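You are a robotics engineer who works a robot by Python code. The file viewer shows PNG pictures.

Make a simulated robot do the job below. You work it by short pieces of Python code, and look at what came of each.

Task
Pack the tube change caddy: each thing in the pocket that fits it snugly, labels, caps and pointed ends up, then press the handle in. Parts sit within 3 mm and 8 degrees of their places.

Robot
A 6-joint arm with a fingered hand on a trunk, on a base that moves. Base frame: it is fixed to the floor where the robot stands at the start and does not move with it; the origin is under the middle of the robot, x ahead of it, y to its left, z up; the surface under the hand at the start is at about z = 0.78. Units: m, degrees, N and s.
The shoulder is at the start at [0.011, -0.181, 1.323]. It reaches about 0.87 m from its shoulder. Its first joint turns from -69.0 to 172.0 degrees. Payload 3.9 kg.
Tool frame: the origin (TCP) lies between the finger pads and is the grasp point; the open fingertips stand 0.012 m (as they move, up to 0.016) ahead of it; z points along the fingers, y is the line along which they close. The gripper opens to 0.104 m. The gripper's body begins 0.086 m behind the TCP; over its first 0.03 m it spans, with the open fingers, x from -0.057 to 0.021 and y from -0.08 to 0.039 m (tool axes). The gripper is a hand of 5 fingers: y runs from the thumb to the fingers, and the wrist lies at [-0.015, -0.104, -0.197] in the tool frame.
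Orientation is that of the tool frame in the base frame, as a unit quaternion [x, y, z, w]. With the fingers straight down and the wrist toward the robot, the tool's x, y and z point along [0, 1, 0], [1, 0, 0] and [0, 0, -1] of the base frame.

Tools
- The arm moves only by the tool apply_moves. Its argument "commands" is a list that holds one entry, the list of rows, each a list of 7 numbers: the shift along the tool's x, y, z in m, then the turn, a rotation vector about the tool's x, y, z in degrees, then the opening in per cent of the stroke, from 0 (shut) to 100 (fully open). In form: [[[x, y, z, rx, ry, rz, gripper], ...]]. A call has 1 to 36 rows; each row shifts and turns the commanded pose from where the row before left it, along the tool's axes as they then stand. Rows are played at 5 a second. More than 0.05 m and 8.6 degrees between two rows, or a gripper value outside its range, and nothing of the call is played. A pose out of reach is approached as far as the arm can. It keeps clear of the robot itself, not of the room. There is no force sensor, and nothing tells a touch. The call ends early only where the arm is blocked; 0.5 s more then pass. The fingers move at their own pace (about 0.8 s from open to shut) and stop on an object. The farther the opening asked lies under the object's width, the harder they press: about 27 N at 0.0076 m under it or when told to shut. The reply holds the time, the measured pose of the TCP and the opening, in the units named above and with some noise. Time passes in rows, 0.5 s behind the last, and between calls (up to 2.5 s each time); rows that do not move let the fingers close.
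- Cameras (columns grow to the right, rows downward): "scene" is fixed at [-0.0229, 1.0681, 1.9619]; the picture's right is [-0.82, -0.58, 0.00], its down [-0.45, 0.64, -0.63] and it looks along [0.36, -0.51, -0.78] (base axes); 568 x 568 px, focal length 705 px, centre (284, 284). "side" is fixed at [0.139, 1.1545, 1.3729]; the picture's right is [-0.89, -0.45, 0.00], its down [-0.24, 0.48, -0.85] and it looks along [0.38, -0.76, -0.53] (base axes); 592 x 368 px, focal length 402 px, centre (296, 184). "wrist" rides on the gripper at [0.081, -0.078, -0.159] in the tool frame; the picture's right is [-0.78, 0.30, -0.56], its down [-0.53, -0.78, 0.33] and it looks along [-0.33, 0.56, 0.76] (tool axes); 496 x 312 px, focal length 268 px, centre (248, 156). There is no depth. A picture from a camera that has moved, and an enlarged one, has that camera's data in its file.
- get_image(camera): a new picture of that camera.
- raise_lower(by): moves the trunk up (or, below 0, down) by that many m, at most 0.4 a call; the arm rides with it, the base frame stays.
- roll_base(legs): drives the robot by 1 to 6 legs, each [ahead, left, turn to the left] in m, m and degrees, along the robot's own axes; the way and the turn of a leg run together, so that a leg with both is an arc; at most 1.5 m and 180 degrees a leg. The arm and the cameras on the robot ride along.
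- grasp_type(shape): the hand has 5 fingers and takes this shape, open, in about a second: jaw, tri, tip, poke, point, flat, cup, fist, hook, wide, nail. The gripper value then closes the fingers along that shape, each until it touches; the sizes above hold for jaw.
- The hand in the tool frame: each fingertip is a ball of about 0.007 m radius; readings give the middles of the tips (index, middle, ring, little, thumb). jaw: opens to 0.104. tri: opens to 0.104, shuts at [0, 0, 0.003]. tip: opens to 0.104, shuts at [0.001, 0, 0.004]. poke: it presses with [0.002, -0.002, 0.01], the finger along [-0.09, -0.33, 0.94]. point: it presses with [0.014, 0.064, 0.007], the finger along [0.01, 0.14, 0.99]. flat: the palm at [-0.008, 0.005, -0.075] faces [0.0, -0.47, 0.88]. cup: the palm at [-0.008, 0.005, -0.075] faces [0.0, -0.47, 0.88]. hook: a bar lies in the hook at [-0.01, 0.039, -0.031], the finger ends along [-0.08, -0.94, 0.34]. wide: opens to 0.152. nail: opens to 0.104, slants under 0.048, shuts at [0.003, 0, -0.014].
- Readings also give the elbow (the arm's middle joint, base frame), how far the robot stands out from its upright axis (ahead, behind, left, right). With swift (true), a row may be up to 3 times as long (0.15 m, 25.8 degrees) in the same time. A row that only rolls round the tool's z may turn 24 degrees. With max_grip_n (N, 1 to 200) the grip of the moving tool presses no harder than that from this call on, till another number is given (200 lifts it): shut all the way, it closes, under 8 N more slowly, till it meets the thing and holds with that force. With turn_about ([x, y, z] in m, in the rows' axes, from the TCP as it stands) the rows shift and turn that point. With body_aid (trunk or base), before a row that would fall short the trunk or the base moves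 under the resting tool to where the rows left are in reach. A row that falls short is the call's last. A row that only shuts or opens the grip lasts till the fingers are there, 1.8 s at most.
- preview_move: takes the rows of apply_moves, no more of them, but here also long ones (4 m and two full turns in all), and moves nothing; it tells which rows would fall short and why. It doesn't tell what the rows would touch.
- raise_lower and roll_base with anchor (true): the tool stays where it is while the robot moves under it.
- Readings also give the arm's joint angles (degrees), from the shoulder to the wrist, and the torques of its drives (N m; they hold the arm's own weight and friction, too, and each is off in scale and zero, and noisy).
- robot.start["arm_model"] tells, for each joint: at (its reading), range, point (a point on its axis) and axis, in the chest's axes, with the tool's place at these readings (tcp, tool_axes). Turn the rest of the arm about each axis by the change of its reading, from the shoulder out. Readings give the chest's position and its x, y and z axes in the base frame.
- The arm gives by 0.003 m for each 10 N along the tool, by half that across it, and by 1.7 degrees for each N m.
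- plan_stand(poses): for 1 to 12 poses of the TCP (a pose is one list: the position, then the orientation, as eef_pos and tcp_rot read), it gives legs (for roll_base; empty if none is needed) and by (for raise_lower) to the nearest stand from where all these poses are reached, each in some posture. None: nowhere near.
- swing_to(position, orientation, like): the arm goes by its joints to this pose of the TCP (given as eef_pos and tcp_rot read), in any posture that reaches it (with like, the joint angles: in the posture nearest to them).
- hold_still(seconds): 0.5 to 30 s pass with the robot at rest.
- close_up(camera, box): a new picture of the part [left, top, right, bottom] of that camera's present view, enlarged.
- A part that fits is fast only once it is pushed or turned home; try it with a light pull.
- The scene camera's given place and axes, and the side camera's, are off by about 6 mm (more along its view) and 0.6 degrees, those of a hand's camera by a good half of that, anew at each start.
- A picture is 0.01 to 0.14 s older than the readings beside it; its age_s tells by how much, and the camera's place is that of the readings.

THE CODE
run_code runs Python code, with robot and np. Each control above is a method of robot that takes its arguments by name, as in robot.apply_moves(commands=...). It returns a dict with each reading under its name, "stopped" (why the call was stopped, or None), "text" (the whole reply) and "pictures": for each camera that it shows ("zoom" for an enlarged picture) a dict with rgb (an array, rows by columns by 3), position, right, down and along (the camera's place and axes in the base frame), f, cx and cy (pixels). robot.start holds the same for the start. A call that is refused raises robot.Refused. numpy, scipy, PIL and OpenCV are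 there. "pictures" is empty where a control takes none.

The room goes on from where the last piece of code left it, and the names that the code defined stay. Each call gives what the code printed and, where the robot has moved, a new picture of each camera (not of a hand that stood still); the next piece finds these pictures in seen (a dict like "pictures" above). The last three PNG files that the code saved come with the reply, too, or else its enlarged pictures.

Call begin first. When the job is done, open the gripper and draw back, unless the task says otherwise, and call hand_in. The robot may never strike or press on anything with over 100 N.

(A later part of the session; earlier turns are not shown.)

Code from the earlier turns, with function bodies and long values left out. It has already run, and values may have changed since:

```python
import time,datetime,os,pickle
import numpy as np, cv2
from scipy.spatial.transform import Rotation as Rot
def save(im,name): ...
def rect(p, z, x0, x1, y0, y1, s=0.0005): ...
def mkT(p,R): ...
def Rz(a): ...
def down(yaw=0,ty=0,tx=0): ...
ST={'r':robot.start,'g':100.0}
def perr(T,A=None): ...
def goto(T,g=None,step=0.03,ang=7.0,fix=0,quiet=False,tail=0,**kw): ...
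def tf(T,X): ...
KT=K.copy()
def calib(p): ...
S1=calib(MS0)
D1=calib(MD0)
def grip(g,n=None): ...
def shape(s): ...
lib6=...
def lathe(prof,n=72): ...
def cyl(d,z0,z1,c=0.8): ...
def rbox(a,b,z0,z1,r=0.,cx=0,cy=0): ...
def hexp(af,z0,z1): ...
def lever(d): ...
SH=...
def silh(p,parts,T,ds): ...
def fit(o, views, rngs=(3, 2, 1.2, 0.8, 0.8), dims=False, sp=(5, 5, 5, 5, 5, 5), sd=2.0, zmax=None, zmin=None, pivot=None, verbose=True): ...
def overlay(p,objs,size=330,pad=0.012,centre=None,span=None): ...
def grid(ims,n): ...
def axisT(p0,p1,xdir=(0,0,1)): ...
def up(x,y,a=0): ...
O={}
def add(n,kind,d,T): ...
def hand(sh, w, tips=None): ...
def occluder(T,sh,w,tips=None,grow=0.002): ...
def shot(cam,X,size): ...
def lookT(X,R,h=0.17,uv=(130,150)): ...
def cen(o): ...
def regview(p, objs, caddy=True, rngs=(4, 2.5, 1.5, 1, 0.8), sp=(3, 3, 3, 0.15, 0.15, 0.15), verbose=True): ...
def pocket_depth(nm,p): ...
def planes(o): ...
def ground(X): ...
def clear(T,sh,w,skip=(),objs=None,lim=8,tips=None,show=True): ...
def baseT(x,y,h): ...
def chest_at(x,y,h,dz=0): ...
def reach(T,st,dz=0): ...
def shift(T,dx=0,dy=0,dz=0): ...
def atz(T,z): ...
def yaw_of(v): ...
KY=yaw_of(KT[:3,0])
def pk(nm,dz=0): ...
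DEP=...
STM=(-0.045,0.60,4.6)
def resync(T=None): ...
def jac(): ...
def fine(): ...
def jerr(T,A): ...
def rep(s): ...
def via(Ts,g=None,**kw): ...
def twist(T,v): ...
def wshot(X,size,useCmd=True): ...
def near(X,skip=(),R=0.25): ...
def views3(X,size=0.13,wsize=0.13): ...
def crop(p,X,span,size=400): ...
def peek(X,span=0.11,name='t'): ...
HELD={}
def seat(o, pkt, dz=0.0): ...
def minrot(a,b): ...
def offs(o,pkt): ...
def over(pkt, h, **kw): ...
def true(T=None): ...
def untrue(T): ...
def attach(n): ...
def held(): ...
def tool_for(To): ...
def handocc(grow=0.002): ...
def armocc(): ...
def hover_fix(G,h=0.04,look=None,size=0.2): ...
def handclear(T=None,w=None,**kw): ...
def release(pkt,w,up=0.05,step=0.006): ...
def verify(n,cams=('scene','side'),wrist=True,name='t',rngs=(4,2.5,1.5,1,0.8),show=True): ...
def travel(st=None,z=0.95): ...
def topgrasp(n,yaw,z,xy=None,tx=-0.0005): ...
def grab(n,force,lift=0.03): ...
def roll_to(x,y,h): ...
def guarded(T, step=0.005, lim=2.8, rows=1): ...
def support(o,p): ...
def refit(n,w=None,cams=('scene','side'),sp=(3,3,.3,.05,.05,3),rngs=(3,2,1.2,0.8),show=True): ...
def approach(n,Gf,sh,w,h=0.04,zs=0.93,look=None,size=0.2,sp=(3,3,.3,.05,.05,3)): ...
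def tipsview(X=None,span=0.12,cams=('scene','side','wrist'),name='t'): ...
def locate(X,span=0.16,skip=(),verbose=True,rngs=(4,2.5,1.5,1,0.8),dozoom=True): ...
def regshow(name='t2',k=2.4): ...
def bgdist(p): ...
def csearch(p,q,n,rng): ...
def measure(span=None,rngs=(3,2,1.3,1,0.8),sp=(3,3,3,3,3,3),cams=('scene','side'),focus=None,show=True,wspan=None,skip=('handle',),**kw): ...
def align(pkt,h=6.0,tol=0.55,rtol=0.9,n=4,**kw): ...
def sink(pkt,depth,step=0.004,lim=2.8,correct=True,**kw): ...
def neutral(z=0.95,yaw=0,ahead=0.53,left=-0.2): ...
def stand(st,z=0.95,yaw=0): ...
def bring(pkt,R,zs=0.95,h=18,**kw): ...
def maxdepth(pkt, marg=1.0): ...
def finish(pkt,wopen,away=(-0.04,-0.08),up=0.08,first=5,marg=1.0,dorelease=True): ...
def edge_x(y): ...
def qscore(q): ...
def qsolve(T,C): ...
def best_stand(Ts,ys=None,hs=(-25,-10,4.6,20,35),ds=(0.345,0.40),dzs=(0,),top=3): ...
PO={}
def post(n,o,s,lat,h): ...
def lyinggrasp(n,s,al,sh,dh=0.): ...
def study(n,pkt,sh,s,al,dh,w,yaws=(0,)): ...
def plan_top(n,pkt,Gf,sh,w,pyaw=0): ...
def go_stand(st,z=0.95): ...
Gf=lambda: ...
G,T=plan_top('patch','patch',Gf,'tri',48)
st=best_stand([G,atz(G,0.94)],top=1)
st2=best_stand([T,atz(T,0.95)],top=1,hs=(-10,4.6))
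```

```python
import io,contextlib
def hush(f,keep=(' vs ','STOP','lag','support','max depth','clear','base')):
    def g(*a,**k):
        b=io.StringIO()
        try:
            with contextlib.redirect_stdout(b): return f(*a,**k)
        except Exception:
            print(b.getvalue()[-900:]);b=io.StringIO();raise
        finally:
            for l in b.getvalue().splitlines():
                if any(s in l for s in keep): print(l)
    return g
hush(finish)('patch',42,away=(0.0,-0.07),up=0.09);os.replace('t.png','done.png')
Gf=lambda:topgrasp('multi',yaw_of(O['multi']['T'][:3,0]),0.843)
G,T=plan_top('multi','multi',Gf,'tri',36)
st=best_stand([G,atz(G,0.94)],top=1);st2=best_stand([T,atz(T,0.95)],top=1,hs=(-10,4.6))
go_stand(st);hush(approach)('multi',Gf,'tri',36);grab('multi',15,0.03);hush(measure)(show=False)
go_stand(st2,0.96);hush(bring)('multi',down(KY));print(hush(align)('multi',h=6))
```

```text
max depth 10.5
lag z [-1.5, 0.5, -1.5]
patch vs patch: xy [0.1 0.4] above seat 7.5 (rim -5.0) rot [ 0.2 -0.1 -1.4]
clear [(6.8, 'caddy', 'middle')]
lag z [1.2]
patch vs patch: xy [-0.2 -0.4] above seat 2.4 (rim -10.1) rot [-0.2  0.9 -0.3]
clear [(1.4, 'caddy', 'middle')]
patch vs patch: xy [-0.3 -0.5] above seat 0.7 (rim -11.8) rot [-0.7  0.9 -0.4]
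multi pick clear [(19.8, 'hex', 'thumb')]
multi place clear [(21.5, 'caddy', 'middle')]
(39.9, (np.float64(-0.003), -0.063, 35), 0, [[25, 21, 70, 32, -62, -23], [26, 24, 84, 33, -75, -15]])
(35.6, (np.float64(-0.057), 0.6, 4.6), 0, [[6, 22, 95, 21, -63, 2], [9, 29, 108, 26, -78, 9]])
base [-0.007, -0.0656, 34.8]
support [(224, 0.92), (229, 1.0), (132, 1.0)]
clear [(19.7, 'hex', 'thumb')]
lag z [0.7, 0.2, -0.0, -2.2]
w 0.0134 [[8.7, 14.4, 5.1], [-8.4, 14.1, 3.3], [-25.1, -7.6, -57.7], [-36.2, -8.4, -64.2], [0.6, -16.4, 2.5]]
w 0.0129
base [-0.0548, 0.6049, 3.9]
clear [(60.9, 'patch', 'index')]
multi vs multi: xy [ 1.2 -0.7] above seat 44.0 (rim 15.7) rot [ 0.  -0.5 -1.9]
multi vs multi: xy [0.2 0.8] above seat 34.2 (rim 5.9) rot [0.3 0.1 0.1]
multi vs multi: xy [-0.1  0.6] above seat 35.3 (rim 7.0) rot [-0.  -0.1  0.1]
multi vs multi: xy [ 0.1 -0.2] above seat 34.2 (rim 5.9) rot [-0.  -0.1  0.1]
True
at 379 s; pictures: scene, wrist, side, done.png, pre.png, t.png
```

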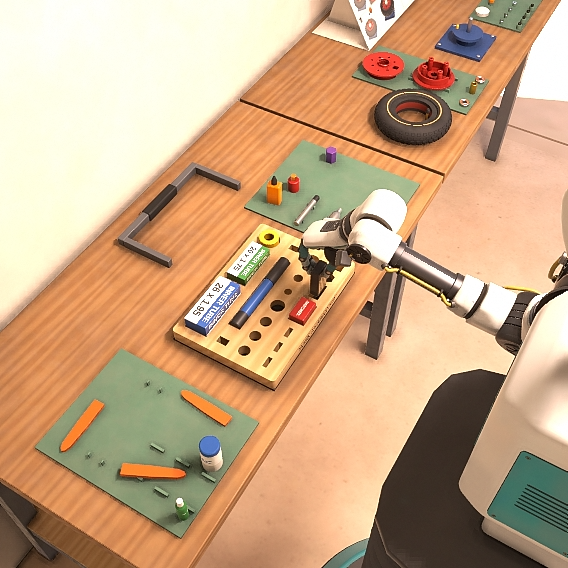

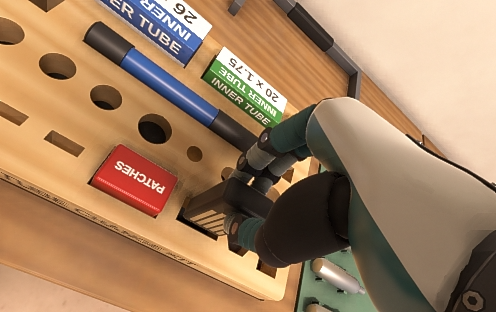

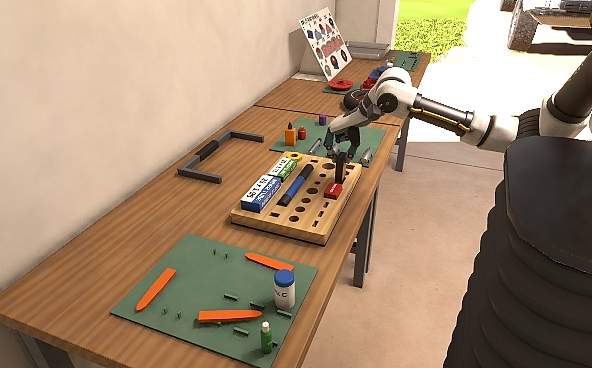

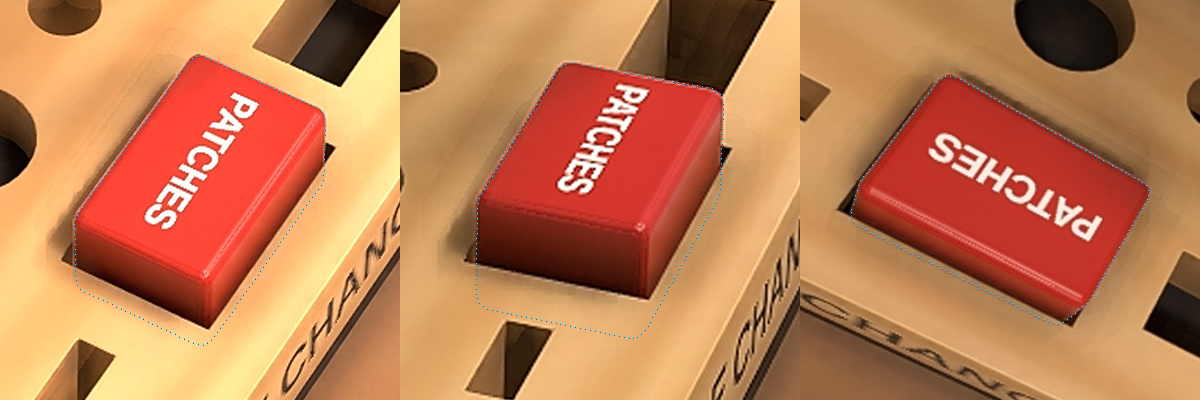

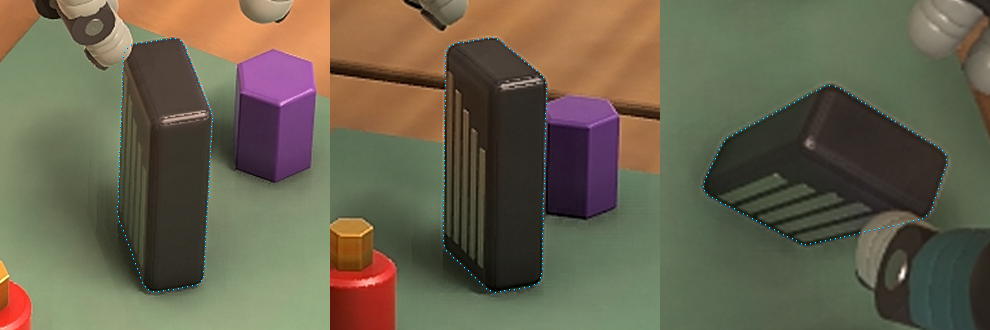

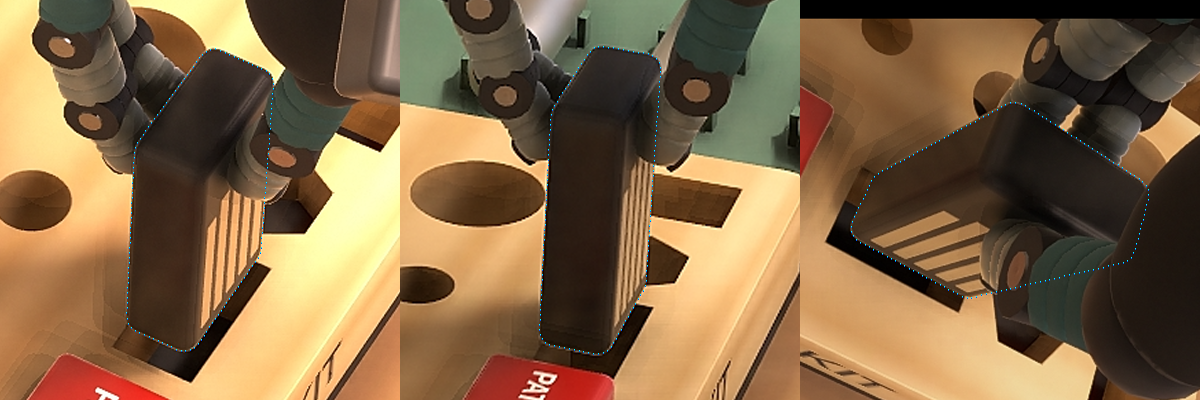

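```python
hush(finish)('multi',29,away=(0.0,-0.06),up=0.07)
lib6b=lib6[lib6.index('def silh'):lib6.index('def csearch')].replace("if j!=k: ok&=","if j!=k and np.ptp(parts[k][:,2])>5e-5 and np.ptp(parts[j][:,2])>5e-5: ok&=");exec(lib6b)
SH['hex']=lambda d:[np.vstack([hexp(d[0]-1.6,0,d[1]),hexp(d[0],0.8,d[1]-0.8)]),hexp(d[0]-1.2,d[1]-0.02,d[1])]
os.replace('t.png','done.png')
Gf=lambda:topgrasp('hex',yaw_of(O['hex']['T'][:3,0]),0.8135,tx=0)
G,T=plan_top('hex','hex',Gf,'tip',38)
st=best_stand([G,atz(G,0.94)],top=1)
go_stand(st);shape('tip');goto(atz(G,0.93),g=38,quiet=True);q=hover_fix(G,0.04,cen(O['hex']),0.07)
best=[]
for a in range(-25,35,10):
    o=dict(O['hex'],T=O['hex']['T']@mkT([0,0,0],Rz(a)));o=fit(o,[S1,D1,q],rngs=(2,1.2,.8),sp=(3,3,1,.02,.02,10),dims=True,sd=np.array([.01,1]),verbose=False)
    s=[support(o,p) for p in(S1,D1,q)];best.append((sum(b for a_,b in s),o));print(a,round(yaw_of(o['T'][:3,0]),1),o['d'],s)
O['hex']=max(best,key=lambda a:a[0])[1];save(np.hstack([overlay(p,O['hex'],330) for p in(S1,D1,q)]),'pre')
```

```text
max depth 27.5
lag z [0.2, 1.0, 0.3]
multi vs multi: xy [-0.2 -1.1] above seat 22.7 (rim -5.6) rot [-0.1  0.   0.3]
clear [(41.5, 'patch', 'index')]
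lag z [0.0, -2.1, -0.8, -0.3]
multi vs multi: xy [-0.6 -0.6] above seat 1.1 (rim -27.2) rot [0.1 0.2 0.2]
clear [(23.1, 'caddy', 'thumb')]
multi vs multi: xy [-0.3 -0. ] above seat 0.8 (rim -27.5) rot [0.4 0.2 0.8]
hex pick clear [(20.5, 'matR', 'index')]
hex place clear [(1.6, 'caddy', 'index')]
(38.3, (np.float64(0.002), -0.122, 35), 0, [[20, 15, 72, 13, -55, 3], [22, 20, 91, 15, -76, 7]])
base [0.0068, -0.1134, 35.1]
E [-0.04 -0.6  -1.07  0.21  0.11  0.03] read-cmd [ 3.2 -0.2 -0.8] (342, 0.38)
-25 0.4 [23.7992 33.4735] [(231, 0.63), (198, 0.64), (235, 0.54)]
-15 23.9 [23.801  33.8091] [(232, 0.86), (197, 0.85), (235, 0.73)]
-5 28.7 [23.8002 33.892 ] [(232, 0.88), (197, 0.82), (234, 0.86)]
5 36.3 [23.8025 33.9951] [(232, 0.89), (199, 0.67), (232, 0.95)]
15 38.1 [23.8032 34.0071] [(232, 0.91), (199, 0.64), (231, 0.9)]
25 38.7 [23.8024 34.0122] [(232, 0.89), (199, 0.65), (231, 0.9)]
at 401 s; pictures: scene, wrist, side, done.png, pre.png
```

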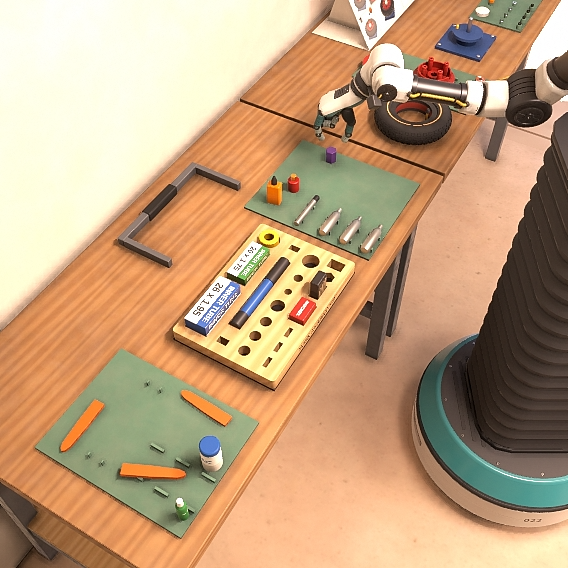

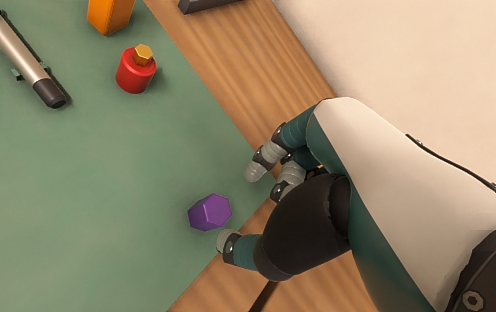

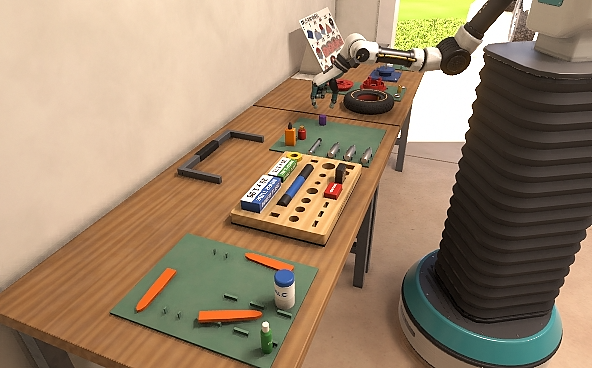

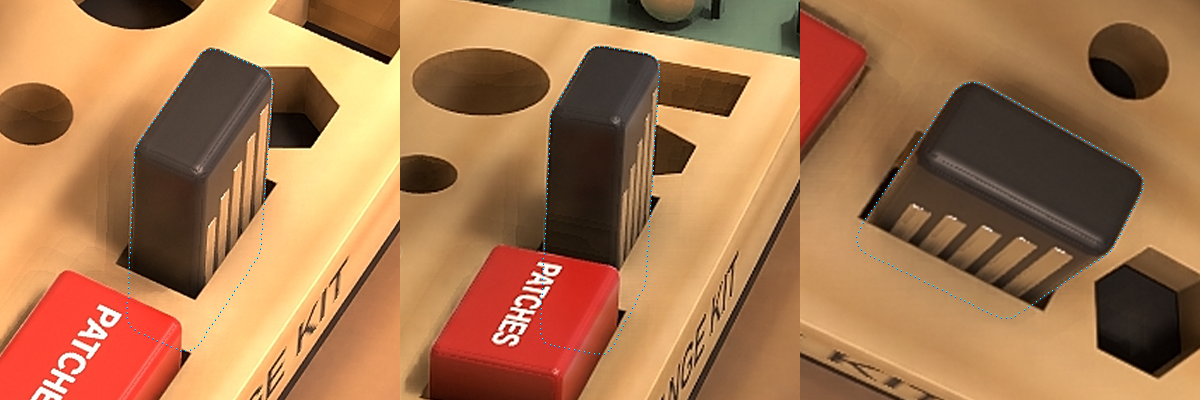

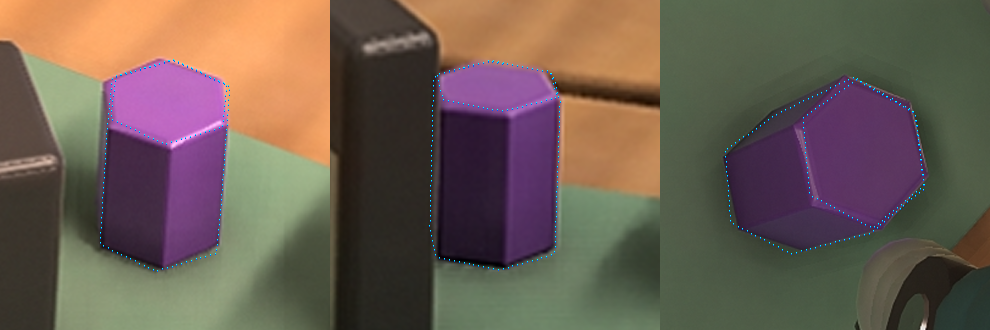

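```python
c=cen(O['hex']);zt=O['hex']['T'][2,3]+O['hex']['d'][1]/1000;print(c,zt)
ims=[]
for p in(S1,q):
    im=rect(p,zt,c[0]-0.02,c[0]+0.02,c[1]-0.02,c[1]+0.02,0.0001)[:400,:400];im=np.clip(im.astype(float)*(1.7 if p is q else 1),0,255).astype(np.uint8);ims.append(im)
save(np.hstack(ims),'t')
```

```text
[ 0.66   -0.1016  0.8032] 0.8200967135300498
at 401 s; pictures: t.png
```

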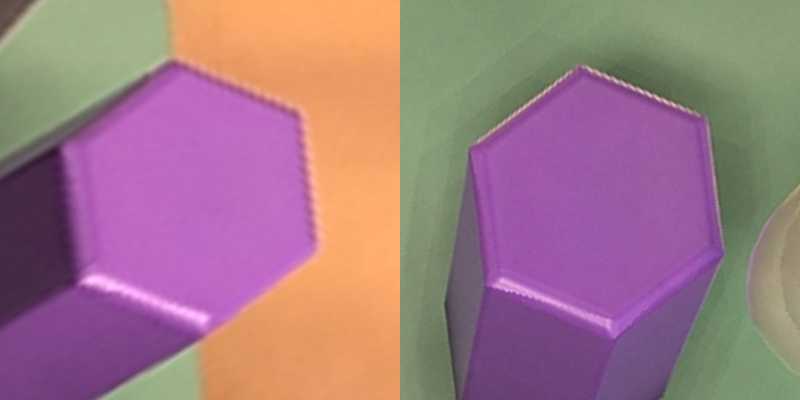

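```python
SH['hex']=lambda d:[np.vstack([hexp(d[0]-1.4,0,d[1]),hexp(d[0],0.7,d[1]-0.7)]),hexp(d[0]-0.3,d[1]-0.62,d[1]-0.6)]
O['hex']['T']=mkT([0.6599,-0.1014,0.7862],Rz(37));O['hex']['d']=np.array([23.9,34])
hush(approach)('hex',Gf,'tip',38,sp=(2,2,.3,.05,.05,.5),look=cen(O['hex']),size=0.08);print(yaw_of(O['hex']['T'][:3,0]));grab('hex',10,0.03);hush(measure)(show=False,sp=(3,3,3,3,3,1))
go_stand((-0.055,0.55,4.6),0.96);hush(bring)('hex',down(KY),sp=(3,3,3,3,3,1));print(hush(align)('hex',h=6,rtol=1.5))
```

```text
support [(236, 0.97), (200, 0.99), (220, 1.0)]
clear [(20.5, 'matR', 'index')]
lag z [0.1, -0.2, 0.4, 2.1]
37.416832757078
w 0.0205 [[-0.6, 16.9, 4.1], [-9.1, -3.0, -49.3], [-25.2, -7.2, -57.6], [-36.3, -7.8, -63.9], [0.4, -16.8, 2.9]]
w 0.0177
base [-0.0651, 0.5602, 3.9]
clear [(16.9, 'multi', 'thumb')]
hex vs hex: xy [-1.2  1.9] above seat 36.4 (rim 18.2) rot [-0.1 -0.  -0.1]
hex vs hex: xy [-0.2 -1.9] above seat 24.5 (rim 6.3) rot [-0.1 -0.  -0. ]
hex vs hex: xy [0.2 0.4] above seat 24.1 (rim 5.9) rot [-0.3 -0.1 -0.1]
True
at 422 s; pictures: scene, wrist, side, pre.png, t.png
```

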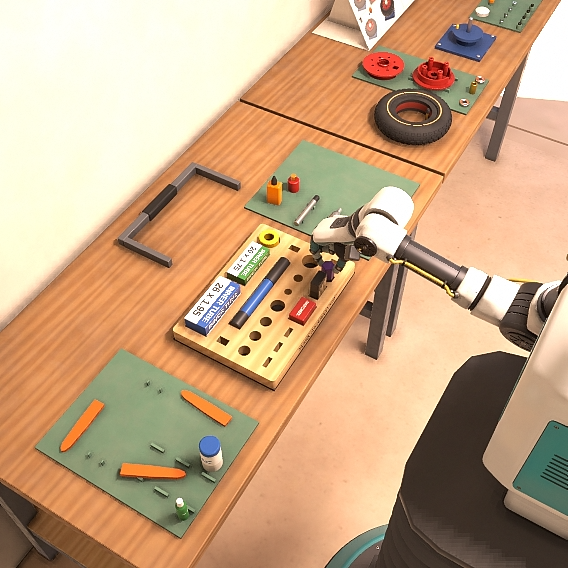

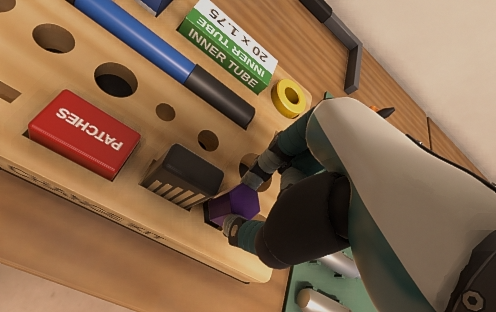

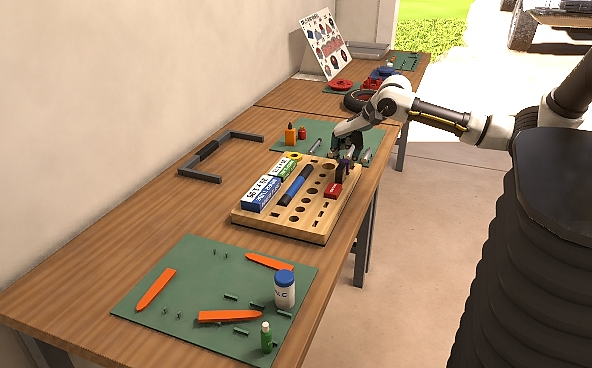

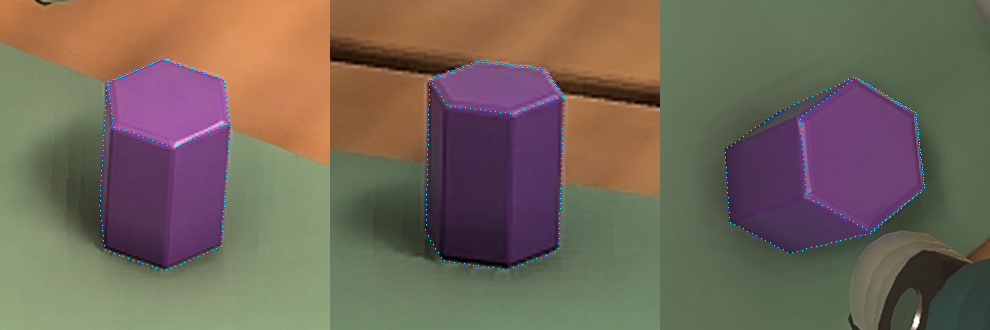

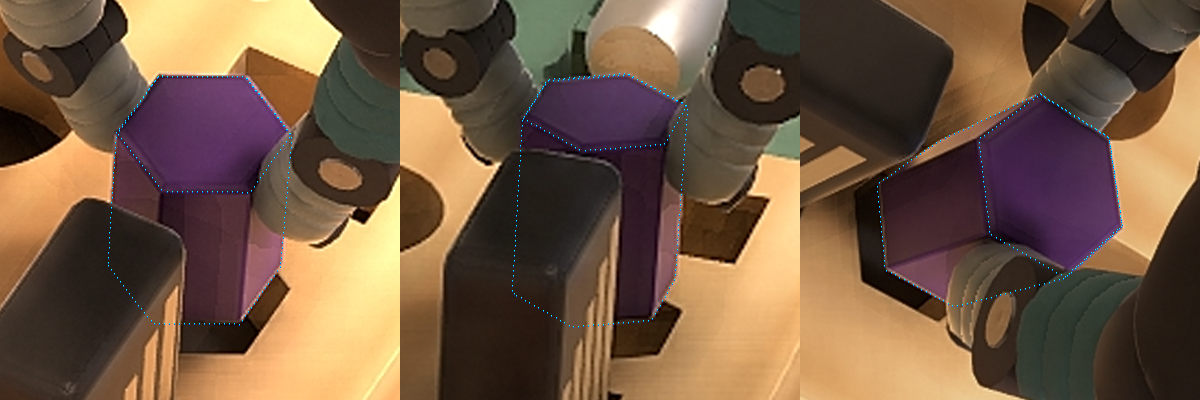

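```python
lib22=r'''
_armocc0=_armocc0 if '_armocc0' in globals() else armocc
def objocc(p,Z,skip):
    m=np.zeros(len(Z),bool);c=Z.mean(0) if len(Z) else np.zeros(3)
    for ob in near(c,skip,0.2):
        if np.linalg.norm(cen(ob)-c)<0.012: continue
        for e in planes(ob):
            a=(e[:,:3]@p['position']+e[:,3]-0.0008)[None];b=(Z@e[:,:3].T+e[:,3]-0.0008)-a
            with np.errstate(divide='ignore',invalid='ignore'): t=-a/b
            t0=np.where(b<0,t,0).max(1);t1=np.where(b>0,t,1).min(1);m|=(t0<t1)&(t0<1)
    return m
def armocc():
    f=_armocc0();sk=[HELD.get('n'),ST.get('subject')]
    return lambda p,q,Z:f(p,q,Z)|objocc(p,Z,sk)
_fit0=_fit0 if '_fit0' in globals() else None
'''
exec(lib22)
_verify0=verify;_refit0=refit
def verify(n,**k): ST['subject']=n;return _verify0(n,**k)
def refit(n,*a,**k): ST['subject']=n;return _refit0(n,*a,**k)
hush(finish)('hex',31,away=(0.0,-0.06),up=0.08);os.replace('t.png','done.png')
Gf=lambda:topgrasp('oil',yaw_of(O['oil']['T'][:3,0]),0.8335,tx=0)
G,T=plan_top('oil','oil',Gf,'tri',46)
st=best_stand([G,atz(G,0.94)],top=1)
go_stand(st);hush(approach)('oil',Gf,'tri',46,h=0.05);print(yaw_of(O['oil']['T'][:3,0]));grab('oil',12,0.03);hush(measure)(show=False)
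go_stand((-0.055,0.52,4.6),0.96);hush(bring)('oil',down(KY));print(hush(align)('oil',h=6))
```

```text
max depth 17.4
lag z [-0.4, 0.4, -0.4]
hex vs hex: xy [-0.2  0.2] above seat 12.9 (rim -5.3) rot [-0.2  0.5 -0.3]
clear [(15.2, 'caddy', 'index')]
lag z [1.2, 0.2, 0.8]
hex vs hex: xy [-1.1  0.3] above seat 1.0 (rim -17.2) rot [ 0.1 -0.   0.1]
clear [(2.8, 'caddy', 'thumb')]
hex vs hex: xy [-0.9 -0.7] above seat 0.6 (rim -17.6) rot [-0.6  0.1 -0.7]
oil pick clear [(32.0, 'infl', 'thumb')]
oil place clear [(11.6, 'caddy', 'middle')]
(38.8, (np.float64(0.034), 0.156, 35), 0, [[11, 25, 82, 15, -58, 15], [13, 32, 97, 20, -74, 20]])
base [0.0359, 0.1513, 35.7]
support [(223, 1.0), (247, 0.97), (124, 0.98)]
clear [(32.4, 'infl', 'thumb')]
lag z [-0.1, 0.1, -1.1, -1.1]
18.337309158079613
w 0.028 [[8.5, 20.2, 4.2], [-9.2, 18.7, 3.2], [-25.2, -7.0, -60.9], [-36.3, -7.9, -67.1], [0.5, -22.3, 3.8]]
w 0.0276
base [-0.0579, 0.5213, 4.6]
clear [(40.8, 'hex', 'middle')]
oil vs oil: xy [-0.5  0.1] above seat 43.6 (rim 15.3) rot [ 1.5  0.2 -1.2]
oil vs oil: xy [-0.4 -0.6] above seat 33.6 (rim 5.3) rot [ 0.  -0.1 -0.1]
oil vs oil: xy [ 0.4 -0.3] above seat 34.0 (rim 5.7) rot [-0.   0.3 -0.1]
True
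at 460 s; pictures: scene, wrist, side, done.png, pre.png, t.png
```

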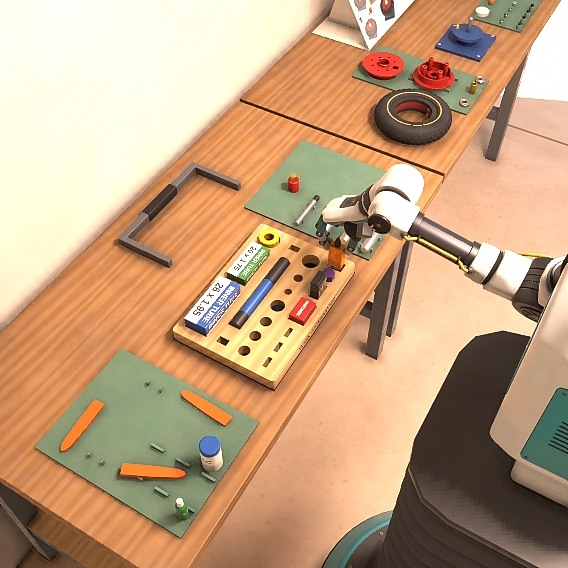

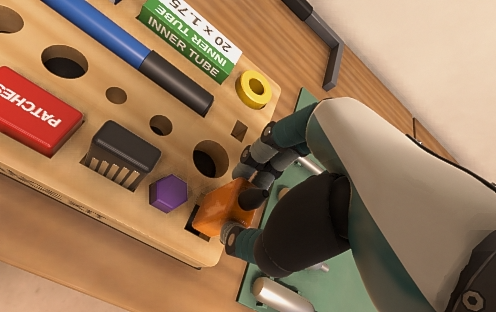

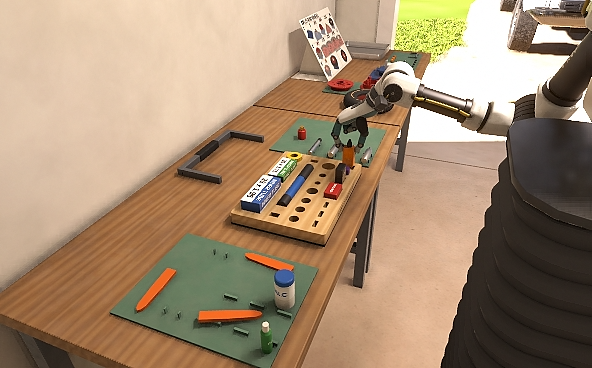

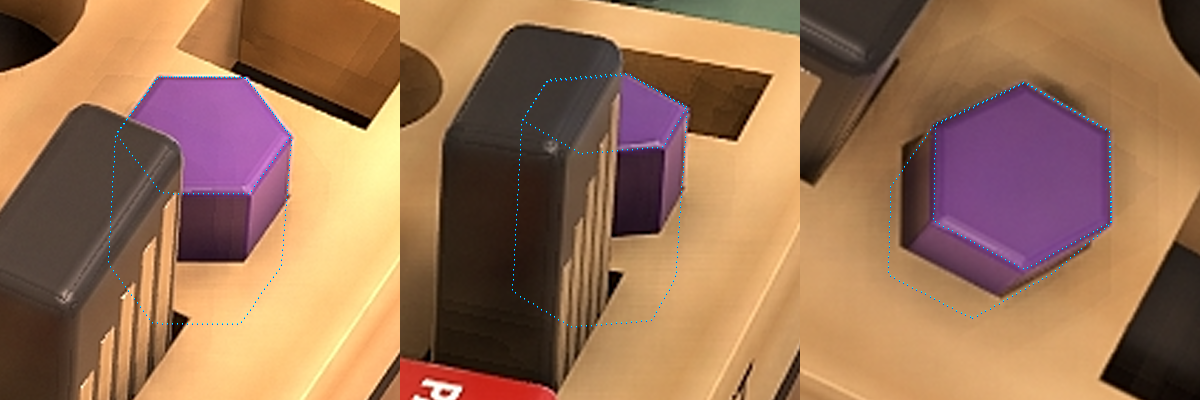

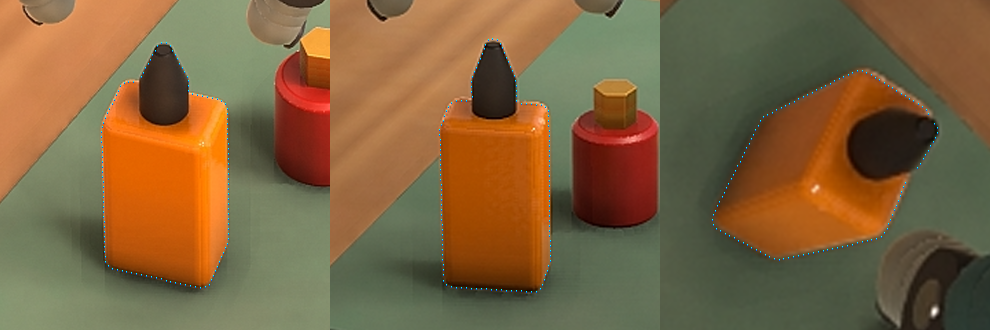

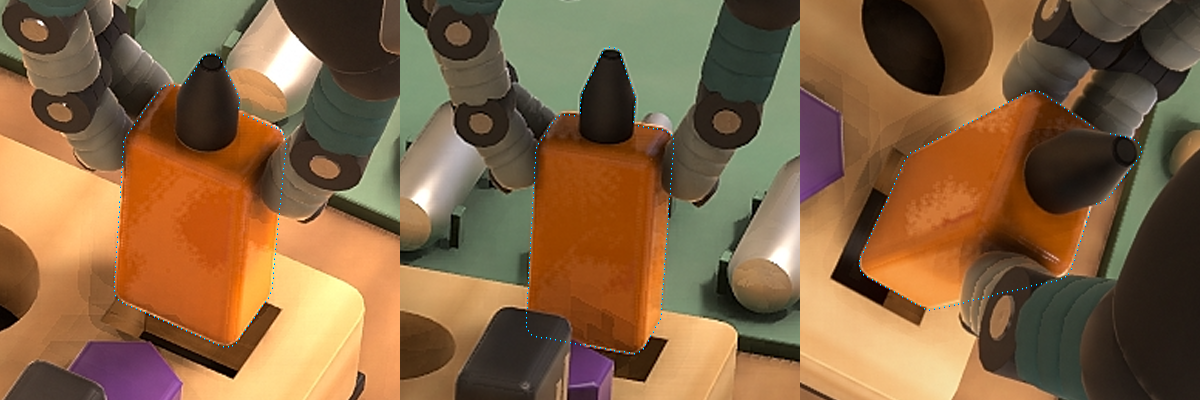

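```python
hush(finish)('oil',40,away=(0.0,-0.06),up=0.08);os.replace('t.png','done.png')
Gf=lambda:topgrasp('infl',20,0.8118,tx=0)
G,T=plan_top('infl','infl',Gf,'tri',42)
st=best_stand([G,atz(G,0.94)],top=1)
go_stand(st);hush(approach)('infl',Gf,'tri',42,h=0.045,sp=(3,3,.3,.05,.05,.05));grab('infl',12,0.03);hush(measure)(show=False)
go_stand(STM,0.96);hush(bring)('infl',down(KY));print(hush(align)('infl',h=6,rtol=1.5));clear(true(tool_for(seat(held(),'infl',0.002))),'tri',33,skip=['infl']);os.remove('pre.png')
```

```text
max depth 27.5
lag z [0.1, 0.4, -0.7]
oil vs oil: xy [0.1 0.5] above seat 24.4 (rim -3.9) rot [-1.1  0.2  0.2]
clear [(20.0, 'hex', 'index')]
lag z [0.6, -1.1, 0.3, -0.7]
oil vs oil: xy [-0.4  0.4] above seat 1.5 (rim -26.8) rot [ 0.5  0.1 -0.1]
clear [(13.0, 'caddy', 'thumb')]
oil vs oil: xy [-0.9  1. ] above seat 1.6 (rim -26.7) rot [ 0.2  0.1 -0.1]
infl pick clear [(18.6, 'matR', 'index')]
infl place clear [(1.2, 'patch', 'thumb'), (1.7, 'pump', 'middle'), (2.2, 'caddy', 'middle')]
(39.1, (np.float64(0.033), 0.177, 20), 0, [[21, 16, 71, 19, -55, -6], [23, 21, 90, 20, -75, 0]])
base [0.0373, 0.1828, 20.1]
support [(153, 1.0), (154, 0.99), (93, 1.0)]
clear [(18.6, 'matR', 'index')]
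lag z [0.1, 0.5, 1.4, -0.2]
w 0.0197 [[9.0, 15.3, 3.6], [-8.8, 16.0, 3.3], [-25.3, -7.3, -59.8], [-36.4, -7.0, -65.3], [0.1, -19.3, 3.1]]
w 0.0188
base [-0.0488, 0.6063, 4.2]
clear [(29.7, 'patch', 'thumb')]
infl vs infl: xy [-0.6 -0.6] above seat 33.1 (rim 16.6) rot [1.8 0.4 0. ]
infl vs infl: xy [-0.6  1.2] above seat 22.7 (rim 6.2) rot [0.2 0.1 0. ]
infl vs infl: xy [ 0.4 -0.3] above seat 22.9 (rim 6.4) rot [-0.2 -0.1 -0. ]
True
clear [(2.9, 'pump', 'middle'), (3.1, 'caddy', 'thumb'), (3.6, 'patch', 'thumb')]
at 496 s; pictures: scene, wrist, side, done.png, t.png
```

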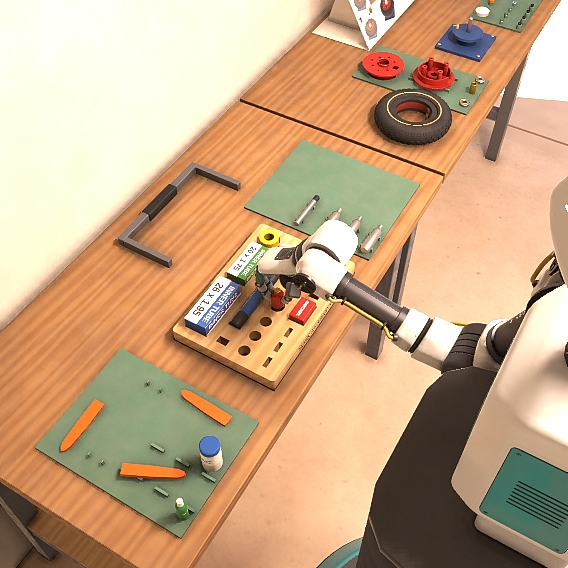

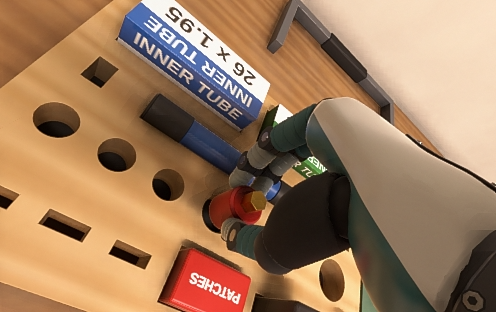

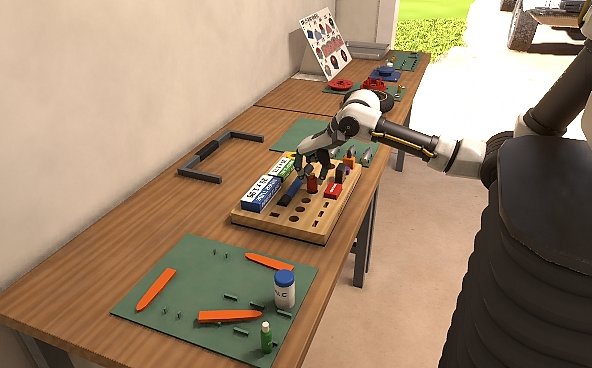

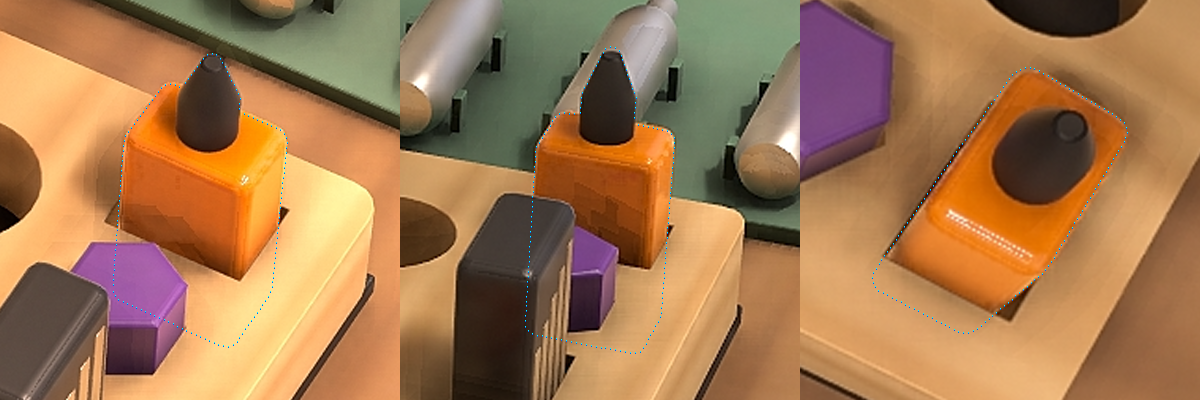

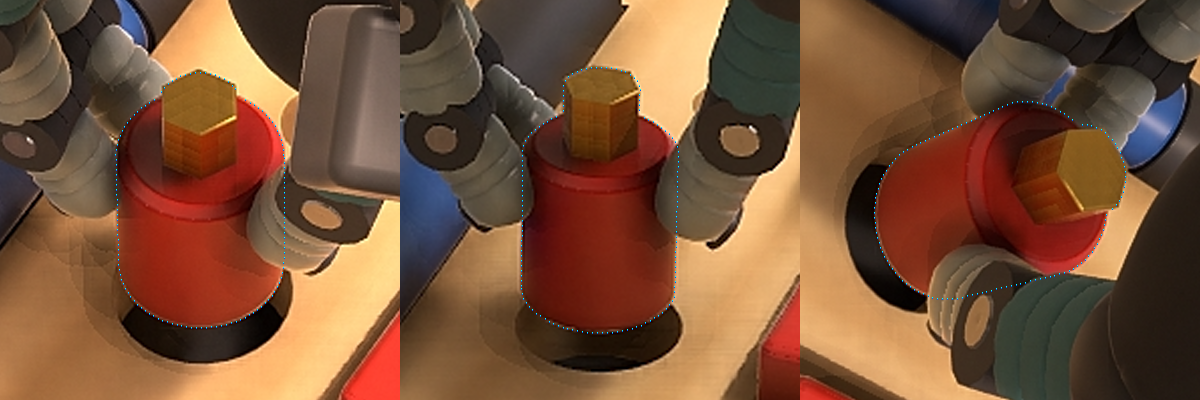

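```python
hush(finish)('infl',33,away=(0.0,-0.06),up=0.09,marg=2)
study('gauge','gauge','tip',58,30,1,24,(0,20,40,60));study('gauge','gauge','tip',85,40,1,24,(0,20,40,60));study('gauge','gauge','tip',60,33,1,24,(0,20,40))
G=lyinggrasp('gauge',58,30,'tip',1);rel=np.linalg.inv(G)@O['gauge']['T']
best_stand([G,atz(G,0.92)],top=2)
for yw in(0,20,40):
    T=seat(dict(O['gauge'],T=mkT([0,0,0],down(KY+yw,-60))@rel),'gauge')@np.linalg.inv(rel);print(yw,T[:3,3]);best_stand([T,atz(T,0.95)],top=2,dzs=(0,-0.12))
```

```text
max depth 15.2
lag [-0.4, 1.0, -2.8]

Traceback (most recent call last):
  File "code61", line 1, in <module>
    hush(finish)('infl',33,away=(0.0,-0.06),up=0.09,marg=2)
    ~~~~~~~~~~~~^^^^^^^^^^^^^^^^^^^^^^^^^^^^^^^^^^^^^^^^^^^
  File "code55", line 6, in g
    with contextlib.redirect_stdout(b): return f(*a,**k)
                                               ~^^^^^^^^
RuntimeError: contact? lag [ 0.2 -0.1 -2.8]
at 498 s; pictures: scene, wrist, side
```

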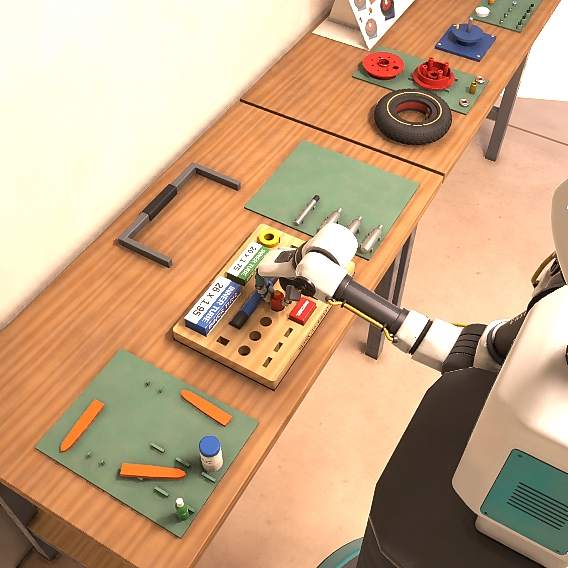

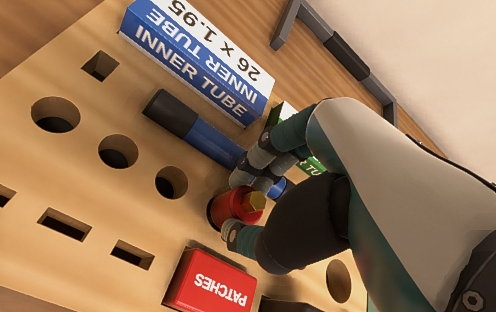

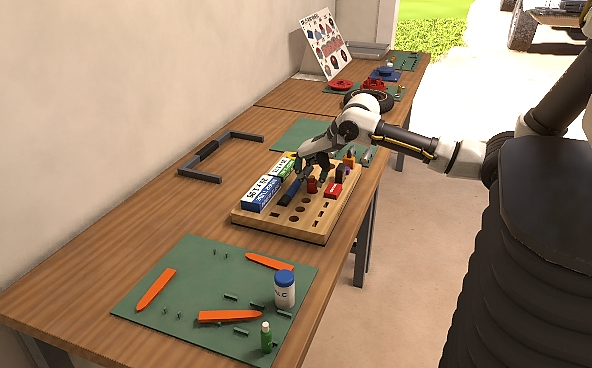

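```python
o=measure(zmin=KT[2,3]+0.001,rngs=(4,3,2,1.3,0.8));offs(o,'infl');handclear();
```

```text
E [-0.04 -0.9   1.91  0.18 -0.65 -0.13] read-cmd [-0.1 -0.6  1.9] (176, 0.07)
infl dx [-0.3 -0.   0.9 -2.4 -1.5  0. ] p [494.7 359.4 814.6]  res [(19, 0.18), (48, 0.1), (19, 0.08)]
infl vs infl: xy [ 1.6 -1.6] above seat 15.5 (rim -1.0) rot [-2.9 -1.7 -0. ]
clear [(15.6, 'caddy', 'thumb')]
at 498 s; pictures: t.png
```

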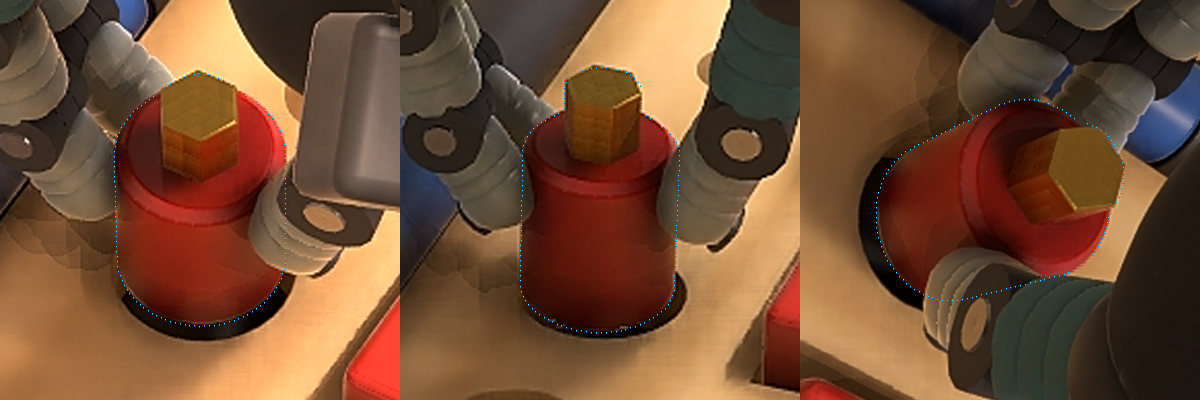

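```python
lib23=r'''
def step_to(pkt,h,gain=0.8,rgain=0.7):
    o=held();S=seat(o,pkt,(DEP[pkt]+h)/1000);d=S[:3,3]-o['T'][:3,3];d[:2]*=gain;rv=Rot.from_matrix(S[:3,:3]@o['T'][:3,:3].T).as_rotvec()
    rv*=rgain if np.degrees(np.linalg.norm(rv))>0.5 else 0
    goto(tool_for(twist(o['T'],np.r_[d,rv])),step=0.003,quiet=True,tail=1)
def creep(pkt,hs=(4.5,2.0),tol=0.6,depth=5,tries=5,**kw):
    m=dict(rngs=(1.8,1.2,0.8),sp=(1,1,1,.3,.3,.3));m.update(kw)
    for h in hs: step_to(pkt,h);o=measure(**m);d,rv=offs(o,pkt)
    for i in range(tries):
        if np.hypot(*d[:2])<tol and np.abs(rv).max()<1.5: break
        step_to(pkt,hs[-1]-0.15*(i+1));o=measure(**m);d,rv=offs(o,pkt)
    else: raise RuntimeError('not aligned')
    h0=d[2]-DEP[pkt];goto(shift(ST['cmd'],dz=-(h0+2.0)/1000),step=0.002,quiet=True)
    m.update(sp=(1,1,1.5,1,1,.7),zmin=KT[2,3]+0.001);o=measure(**m);d,rv=offs(o,pkt)
    if d[2]-DEP[pkt]>-0.7: print('maybe on the rim')
    step_to(pkt,-depth,gain=0.6,rgain=0.3);o=measure(**m);d,rv=offs(o,pkt)
    if d[2]-DEP[pkt]>-depth+2 or np.abs(rv).max()>3.5: raise RuntimeError('not entered cleanly')
def finish2(pkt,wopen,away=(0,-0.06),up=0.09,marg=1.0,dorelease=True,lim=3.2):
    n=HELD['n'];md=maxdepth(pkt,marg);print('max depth',round(md,1))
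    d,rv=sink(pkt,md,0.006,lim=lim,rngs=(2,1.3,0.8),sp=(1,1,2,1,1,.7))
    if d[2]>DEP[pkt]-md+3: raise RuntimeError('not down')
    if dorelease:
        release(pkt,wopen,up=up);goto(shift(ST['cmd'],dx=away[0],dy=away[1]),quiet=True);verify(n)
'''
exec(lib23)
goto(shift(ST['cmd'],dz=0.013),step=0.004,quiet=True);o=hush(measure)();offs(o,'infl')
hush(creep)('infl',hs=(7,4.5,2))
hush(finish2)('infl',33,marg=2)
```

```text
infl vs infl: xy [ 0.4 -1.7] above seat 23.5 (rim 7.0) rot [-0.9 -0.7  0. ]
infl vs infl: xy [ 0.1 -0.4] above seat 23.2 (rim 6.7) rot [-0.5  0.1  0. ]
infl vs infl: xy [0.1 0.2] above seat 22.7 (rim 6.2) rot [-0.5  0.3  0. ]
infl vs infl: xy [-0.3  0.3] above seat 18.2 (rim 1.7) rot [-0.1 -0.1  0. ]
infl vs infl: xy [0.5 0.3] above seat 14.6 (rim -1.9) rot [-0.  -0.2 -0. ]
infl vs infl: xy [-0.4 -0.3] above seat 11.0 (rim -5.5) rot [-0.  -0.1 -0. ]
max depth 15.4
lag z [1.5, 0.7]
infl vs infl: xy [ 0.9 -0. ] above seat 1.3 (rim -15.2) rot [ 0. -0.  0.]
clear [(2.5, 'caddy', 'index'), (5.4, 'pump', 'middle')]
infl vs infl: xy [0.4 0. ] above seat -0.0 (rim -16.5) rot [0.3 0.3 0. ]
at 509 s; pictures: scene, wrist, side, t.png
```

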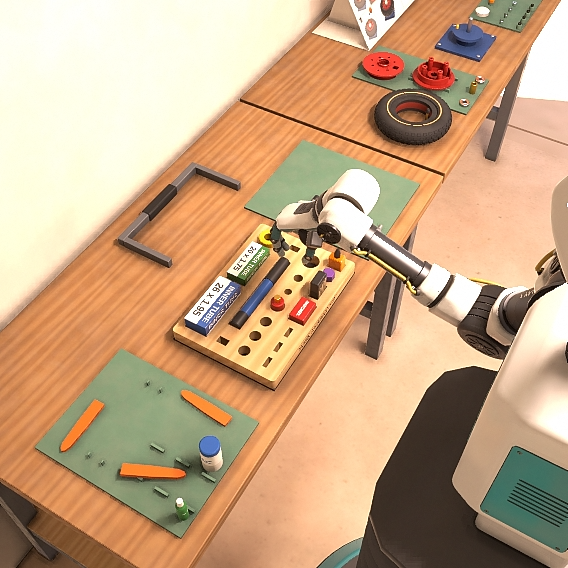

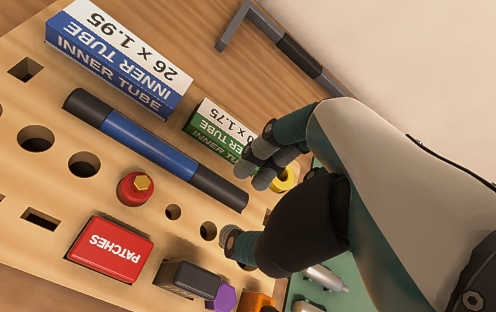

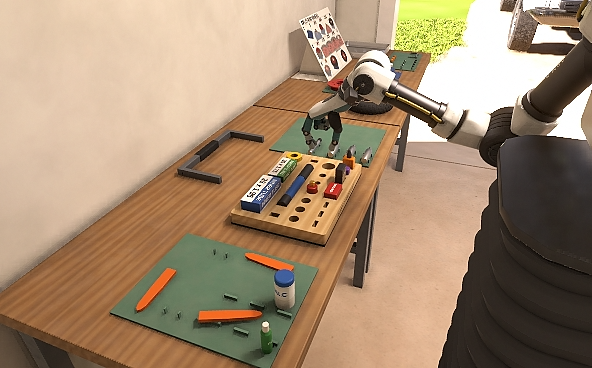

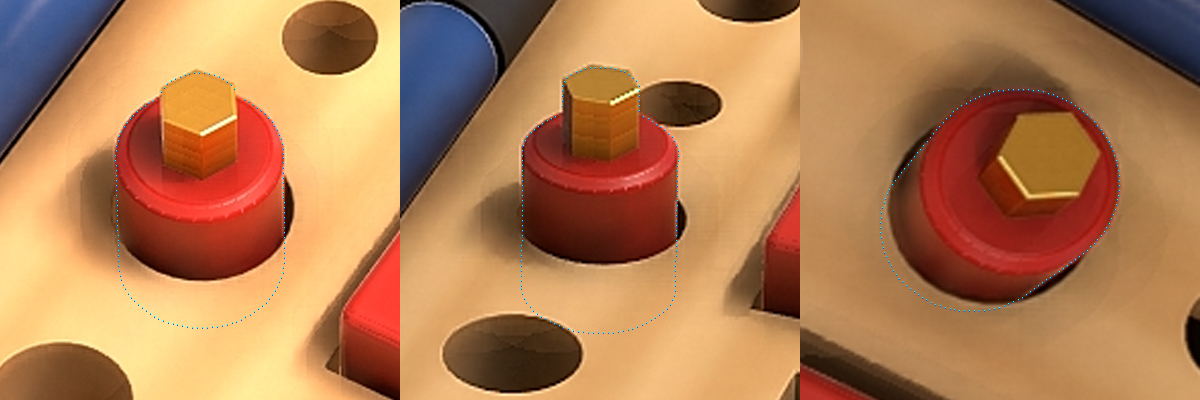

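```python
study('gauge','gauge','tip',58,30,1,24,(0,20,40,60));study('gauge','gauge','tip',61,33,1,24,(0,20,40))
G=lyinggrasp('gauge',58,30,'tip',1);rel=np.linalg.inv(G)@O['gauge']['T']
best_stand([G,atz(G,0.92)],top=2)
for yw in(0,20,40):
    T=seat(dict(O['gauge'],T=mkT([0,0,0],down(KY+yw,-60))@rel),'gauge')@np.linalg.inv(rel);print(yw,T[:3,3]);best_stand([T,atz(T,0.95)],top=2,dzs=(0,-0.12))
```

```text
gauge tip s 58 al 30 dh 1  own 9.3 clear [(0.7, 'matR', 'index'), (1.9, 'post_gauge1-1', 'thumb')]
     place 0 clear [(15.9, 'patch', 'thumb')]
     place 20 clear [(12.7, 'infl', 'index')]
     place 40 clear [(4.7, 'infl', 'index'), (5.5, 'multi', 'thumb')]
     place 60 clear [(-3.5, 'multi', 'thumb'), (2.3, 'infl', 'index')]
gauge tip s 61 al 33 dh 1  own 7.9 clear [(0.7, 'matR', 'index'), (1.5, 'post_gauge1-1', 'thumb'), (1.8, 'post_gauge11', 'index')]
     place 0 clear [(18.3, 'patch', 'thumb')]
     place 20 clear [(14.9, 'multi', 'thumb')]
     place 40 clear [(5.8, 'multi', 'thumb')]
(36.5, (np.float64(-0.019), 0.134, 20), 0, [[19, 14, 68, 36, -46, 11], [17, 18, 91, 32, -64, 25]])
(36.3, (np.float64(-0.026), 0.214, 20), 0, [[18, 23, 65, 50, -45, 4], [14, 31, 89, 45, -59, 23]])
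0 [0.4961 0.3233 0.8472]
(31.0, (np.float64(-0.057), 0.6, 20), 0, [[4, 8, 74, -61, -59, 20], [5, 9, 93, -52, -71, 2]])
(30.2, (np.float64(-0.057), 0.6, 20), -0.12, [[5, 9, 96, -51, -73, -1], [13, 11, 108, -46, -85, -16]])
20 [0.4946 0.3229 0.8472]
(33.2, (np.float64(-0.057), 0.6, 20), 0, [[-7, 14, 84, -54, -42, 12], [-7, 16, 105, -38, -57, -8]])
(31.7, (np.float64(-0.052), 0.543, 35), 0, [[-18, 19, 92, -52, -56, 24], [-20, 26, 112, -39, -71, 11]])
40 [0.4934 0.3221 0.8472]
(27.3, (np.float64(-0.052), 0.542, 35), 0, [[-29, 29, 95, -54, -38, 30], [-38, 46, 117, -36, -55, 25]])
(27.1, (np.float64(-0.046), 0.462, 35), 0, [[-20, 14, 96, -56, -39, 14], [-21, 17, 117, -39, -54, -6]])
at 509 s; pictures: none, as the robot has not moved
```

```python
go_stand((-0.022,0.17,20))
Gf=lambda:lyinggrasp('gauge',57,30,'tip',1.5)
G=approach('gauge',Gf,'tip',27,h=0.035,look=cen(O['gauge']),size=0.12,sp=(3,3,.3,.3,.3,2));locate(G[:3,3],dozoom=False);print(perr(G,true()));tipsview(G[:3,3],0.08)
```

```text
base [-0.0184, 0.1665, 19.6]
E [-2.22  0.09  0.82 -0.17 -0.11 -0.08] read-cmd [-0.   0.   0.1] (400, 0.18)
gauge dx [ 0.4 -0.7 -0.5 -0.  -0.   0.1] p [605.4 133.4 791.1]  res [(173, 0.07), (158, 0.13), (117, 0.16)]
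support [(203, 0.85), (171, 0.77), (154, 0.76)]
clear [(1.2, 'matR', 'index'), (5.0, 'table', 'index')]
lag [0.6, -0.7, -0.9, -2.8]
Traceback (most recent call last):
  File "code65", line 3, in <module>
    G=approach('gauge',Gf,'tip',27,h=0.035,look=cen(O['gauge']),size=0.12,sp=(3,3,.3,.3,.3,2));locate(G[:3,3],dozoom=False);print(perr(G,true()));tipsview(G[:3,3],0.08)
RuntimeError: contact? lag [-0.4  0.  -2.8]
at 524 s; pictures: scene, wrist, side, pre.png
```

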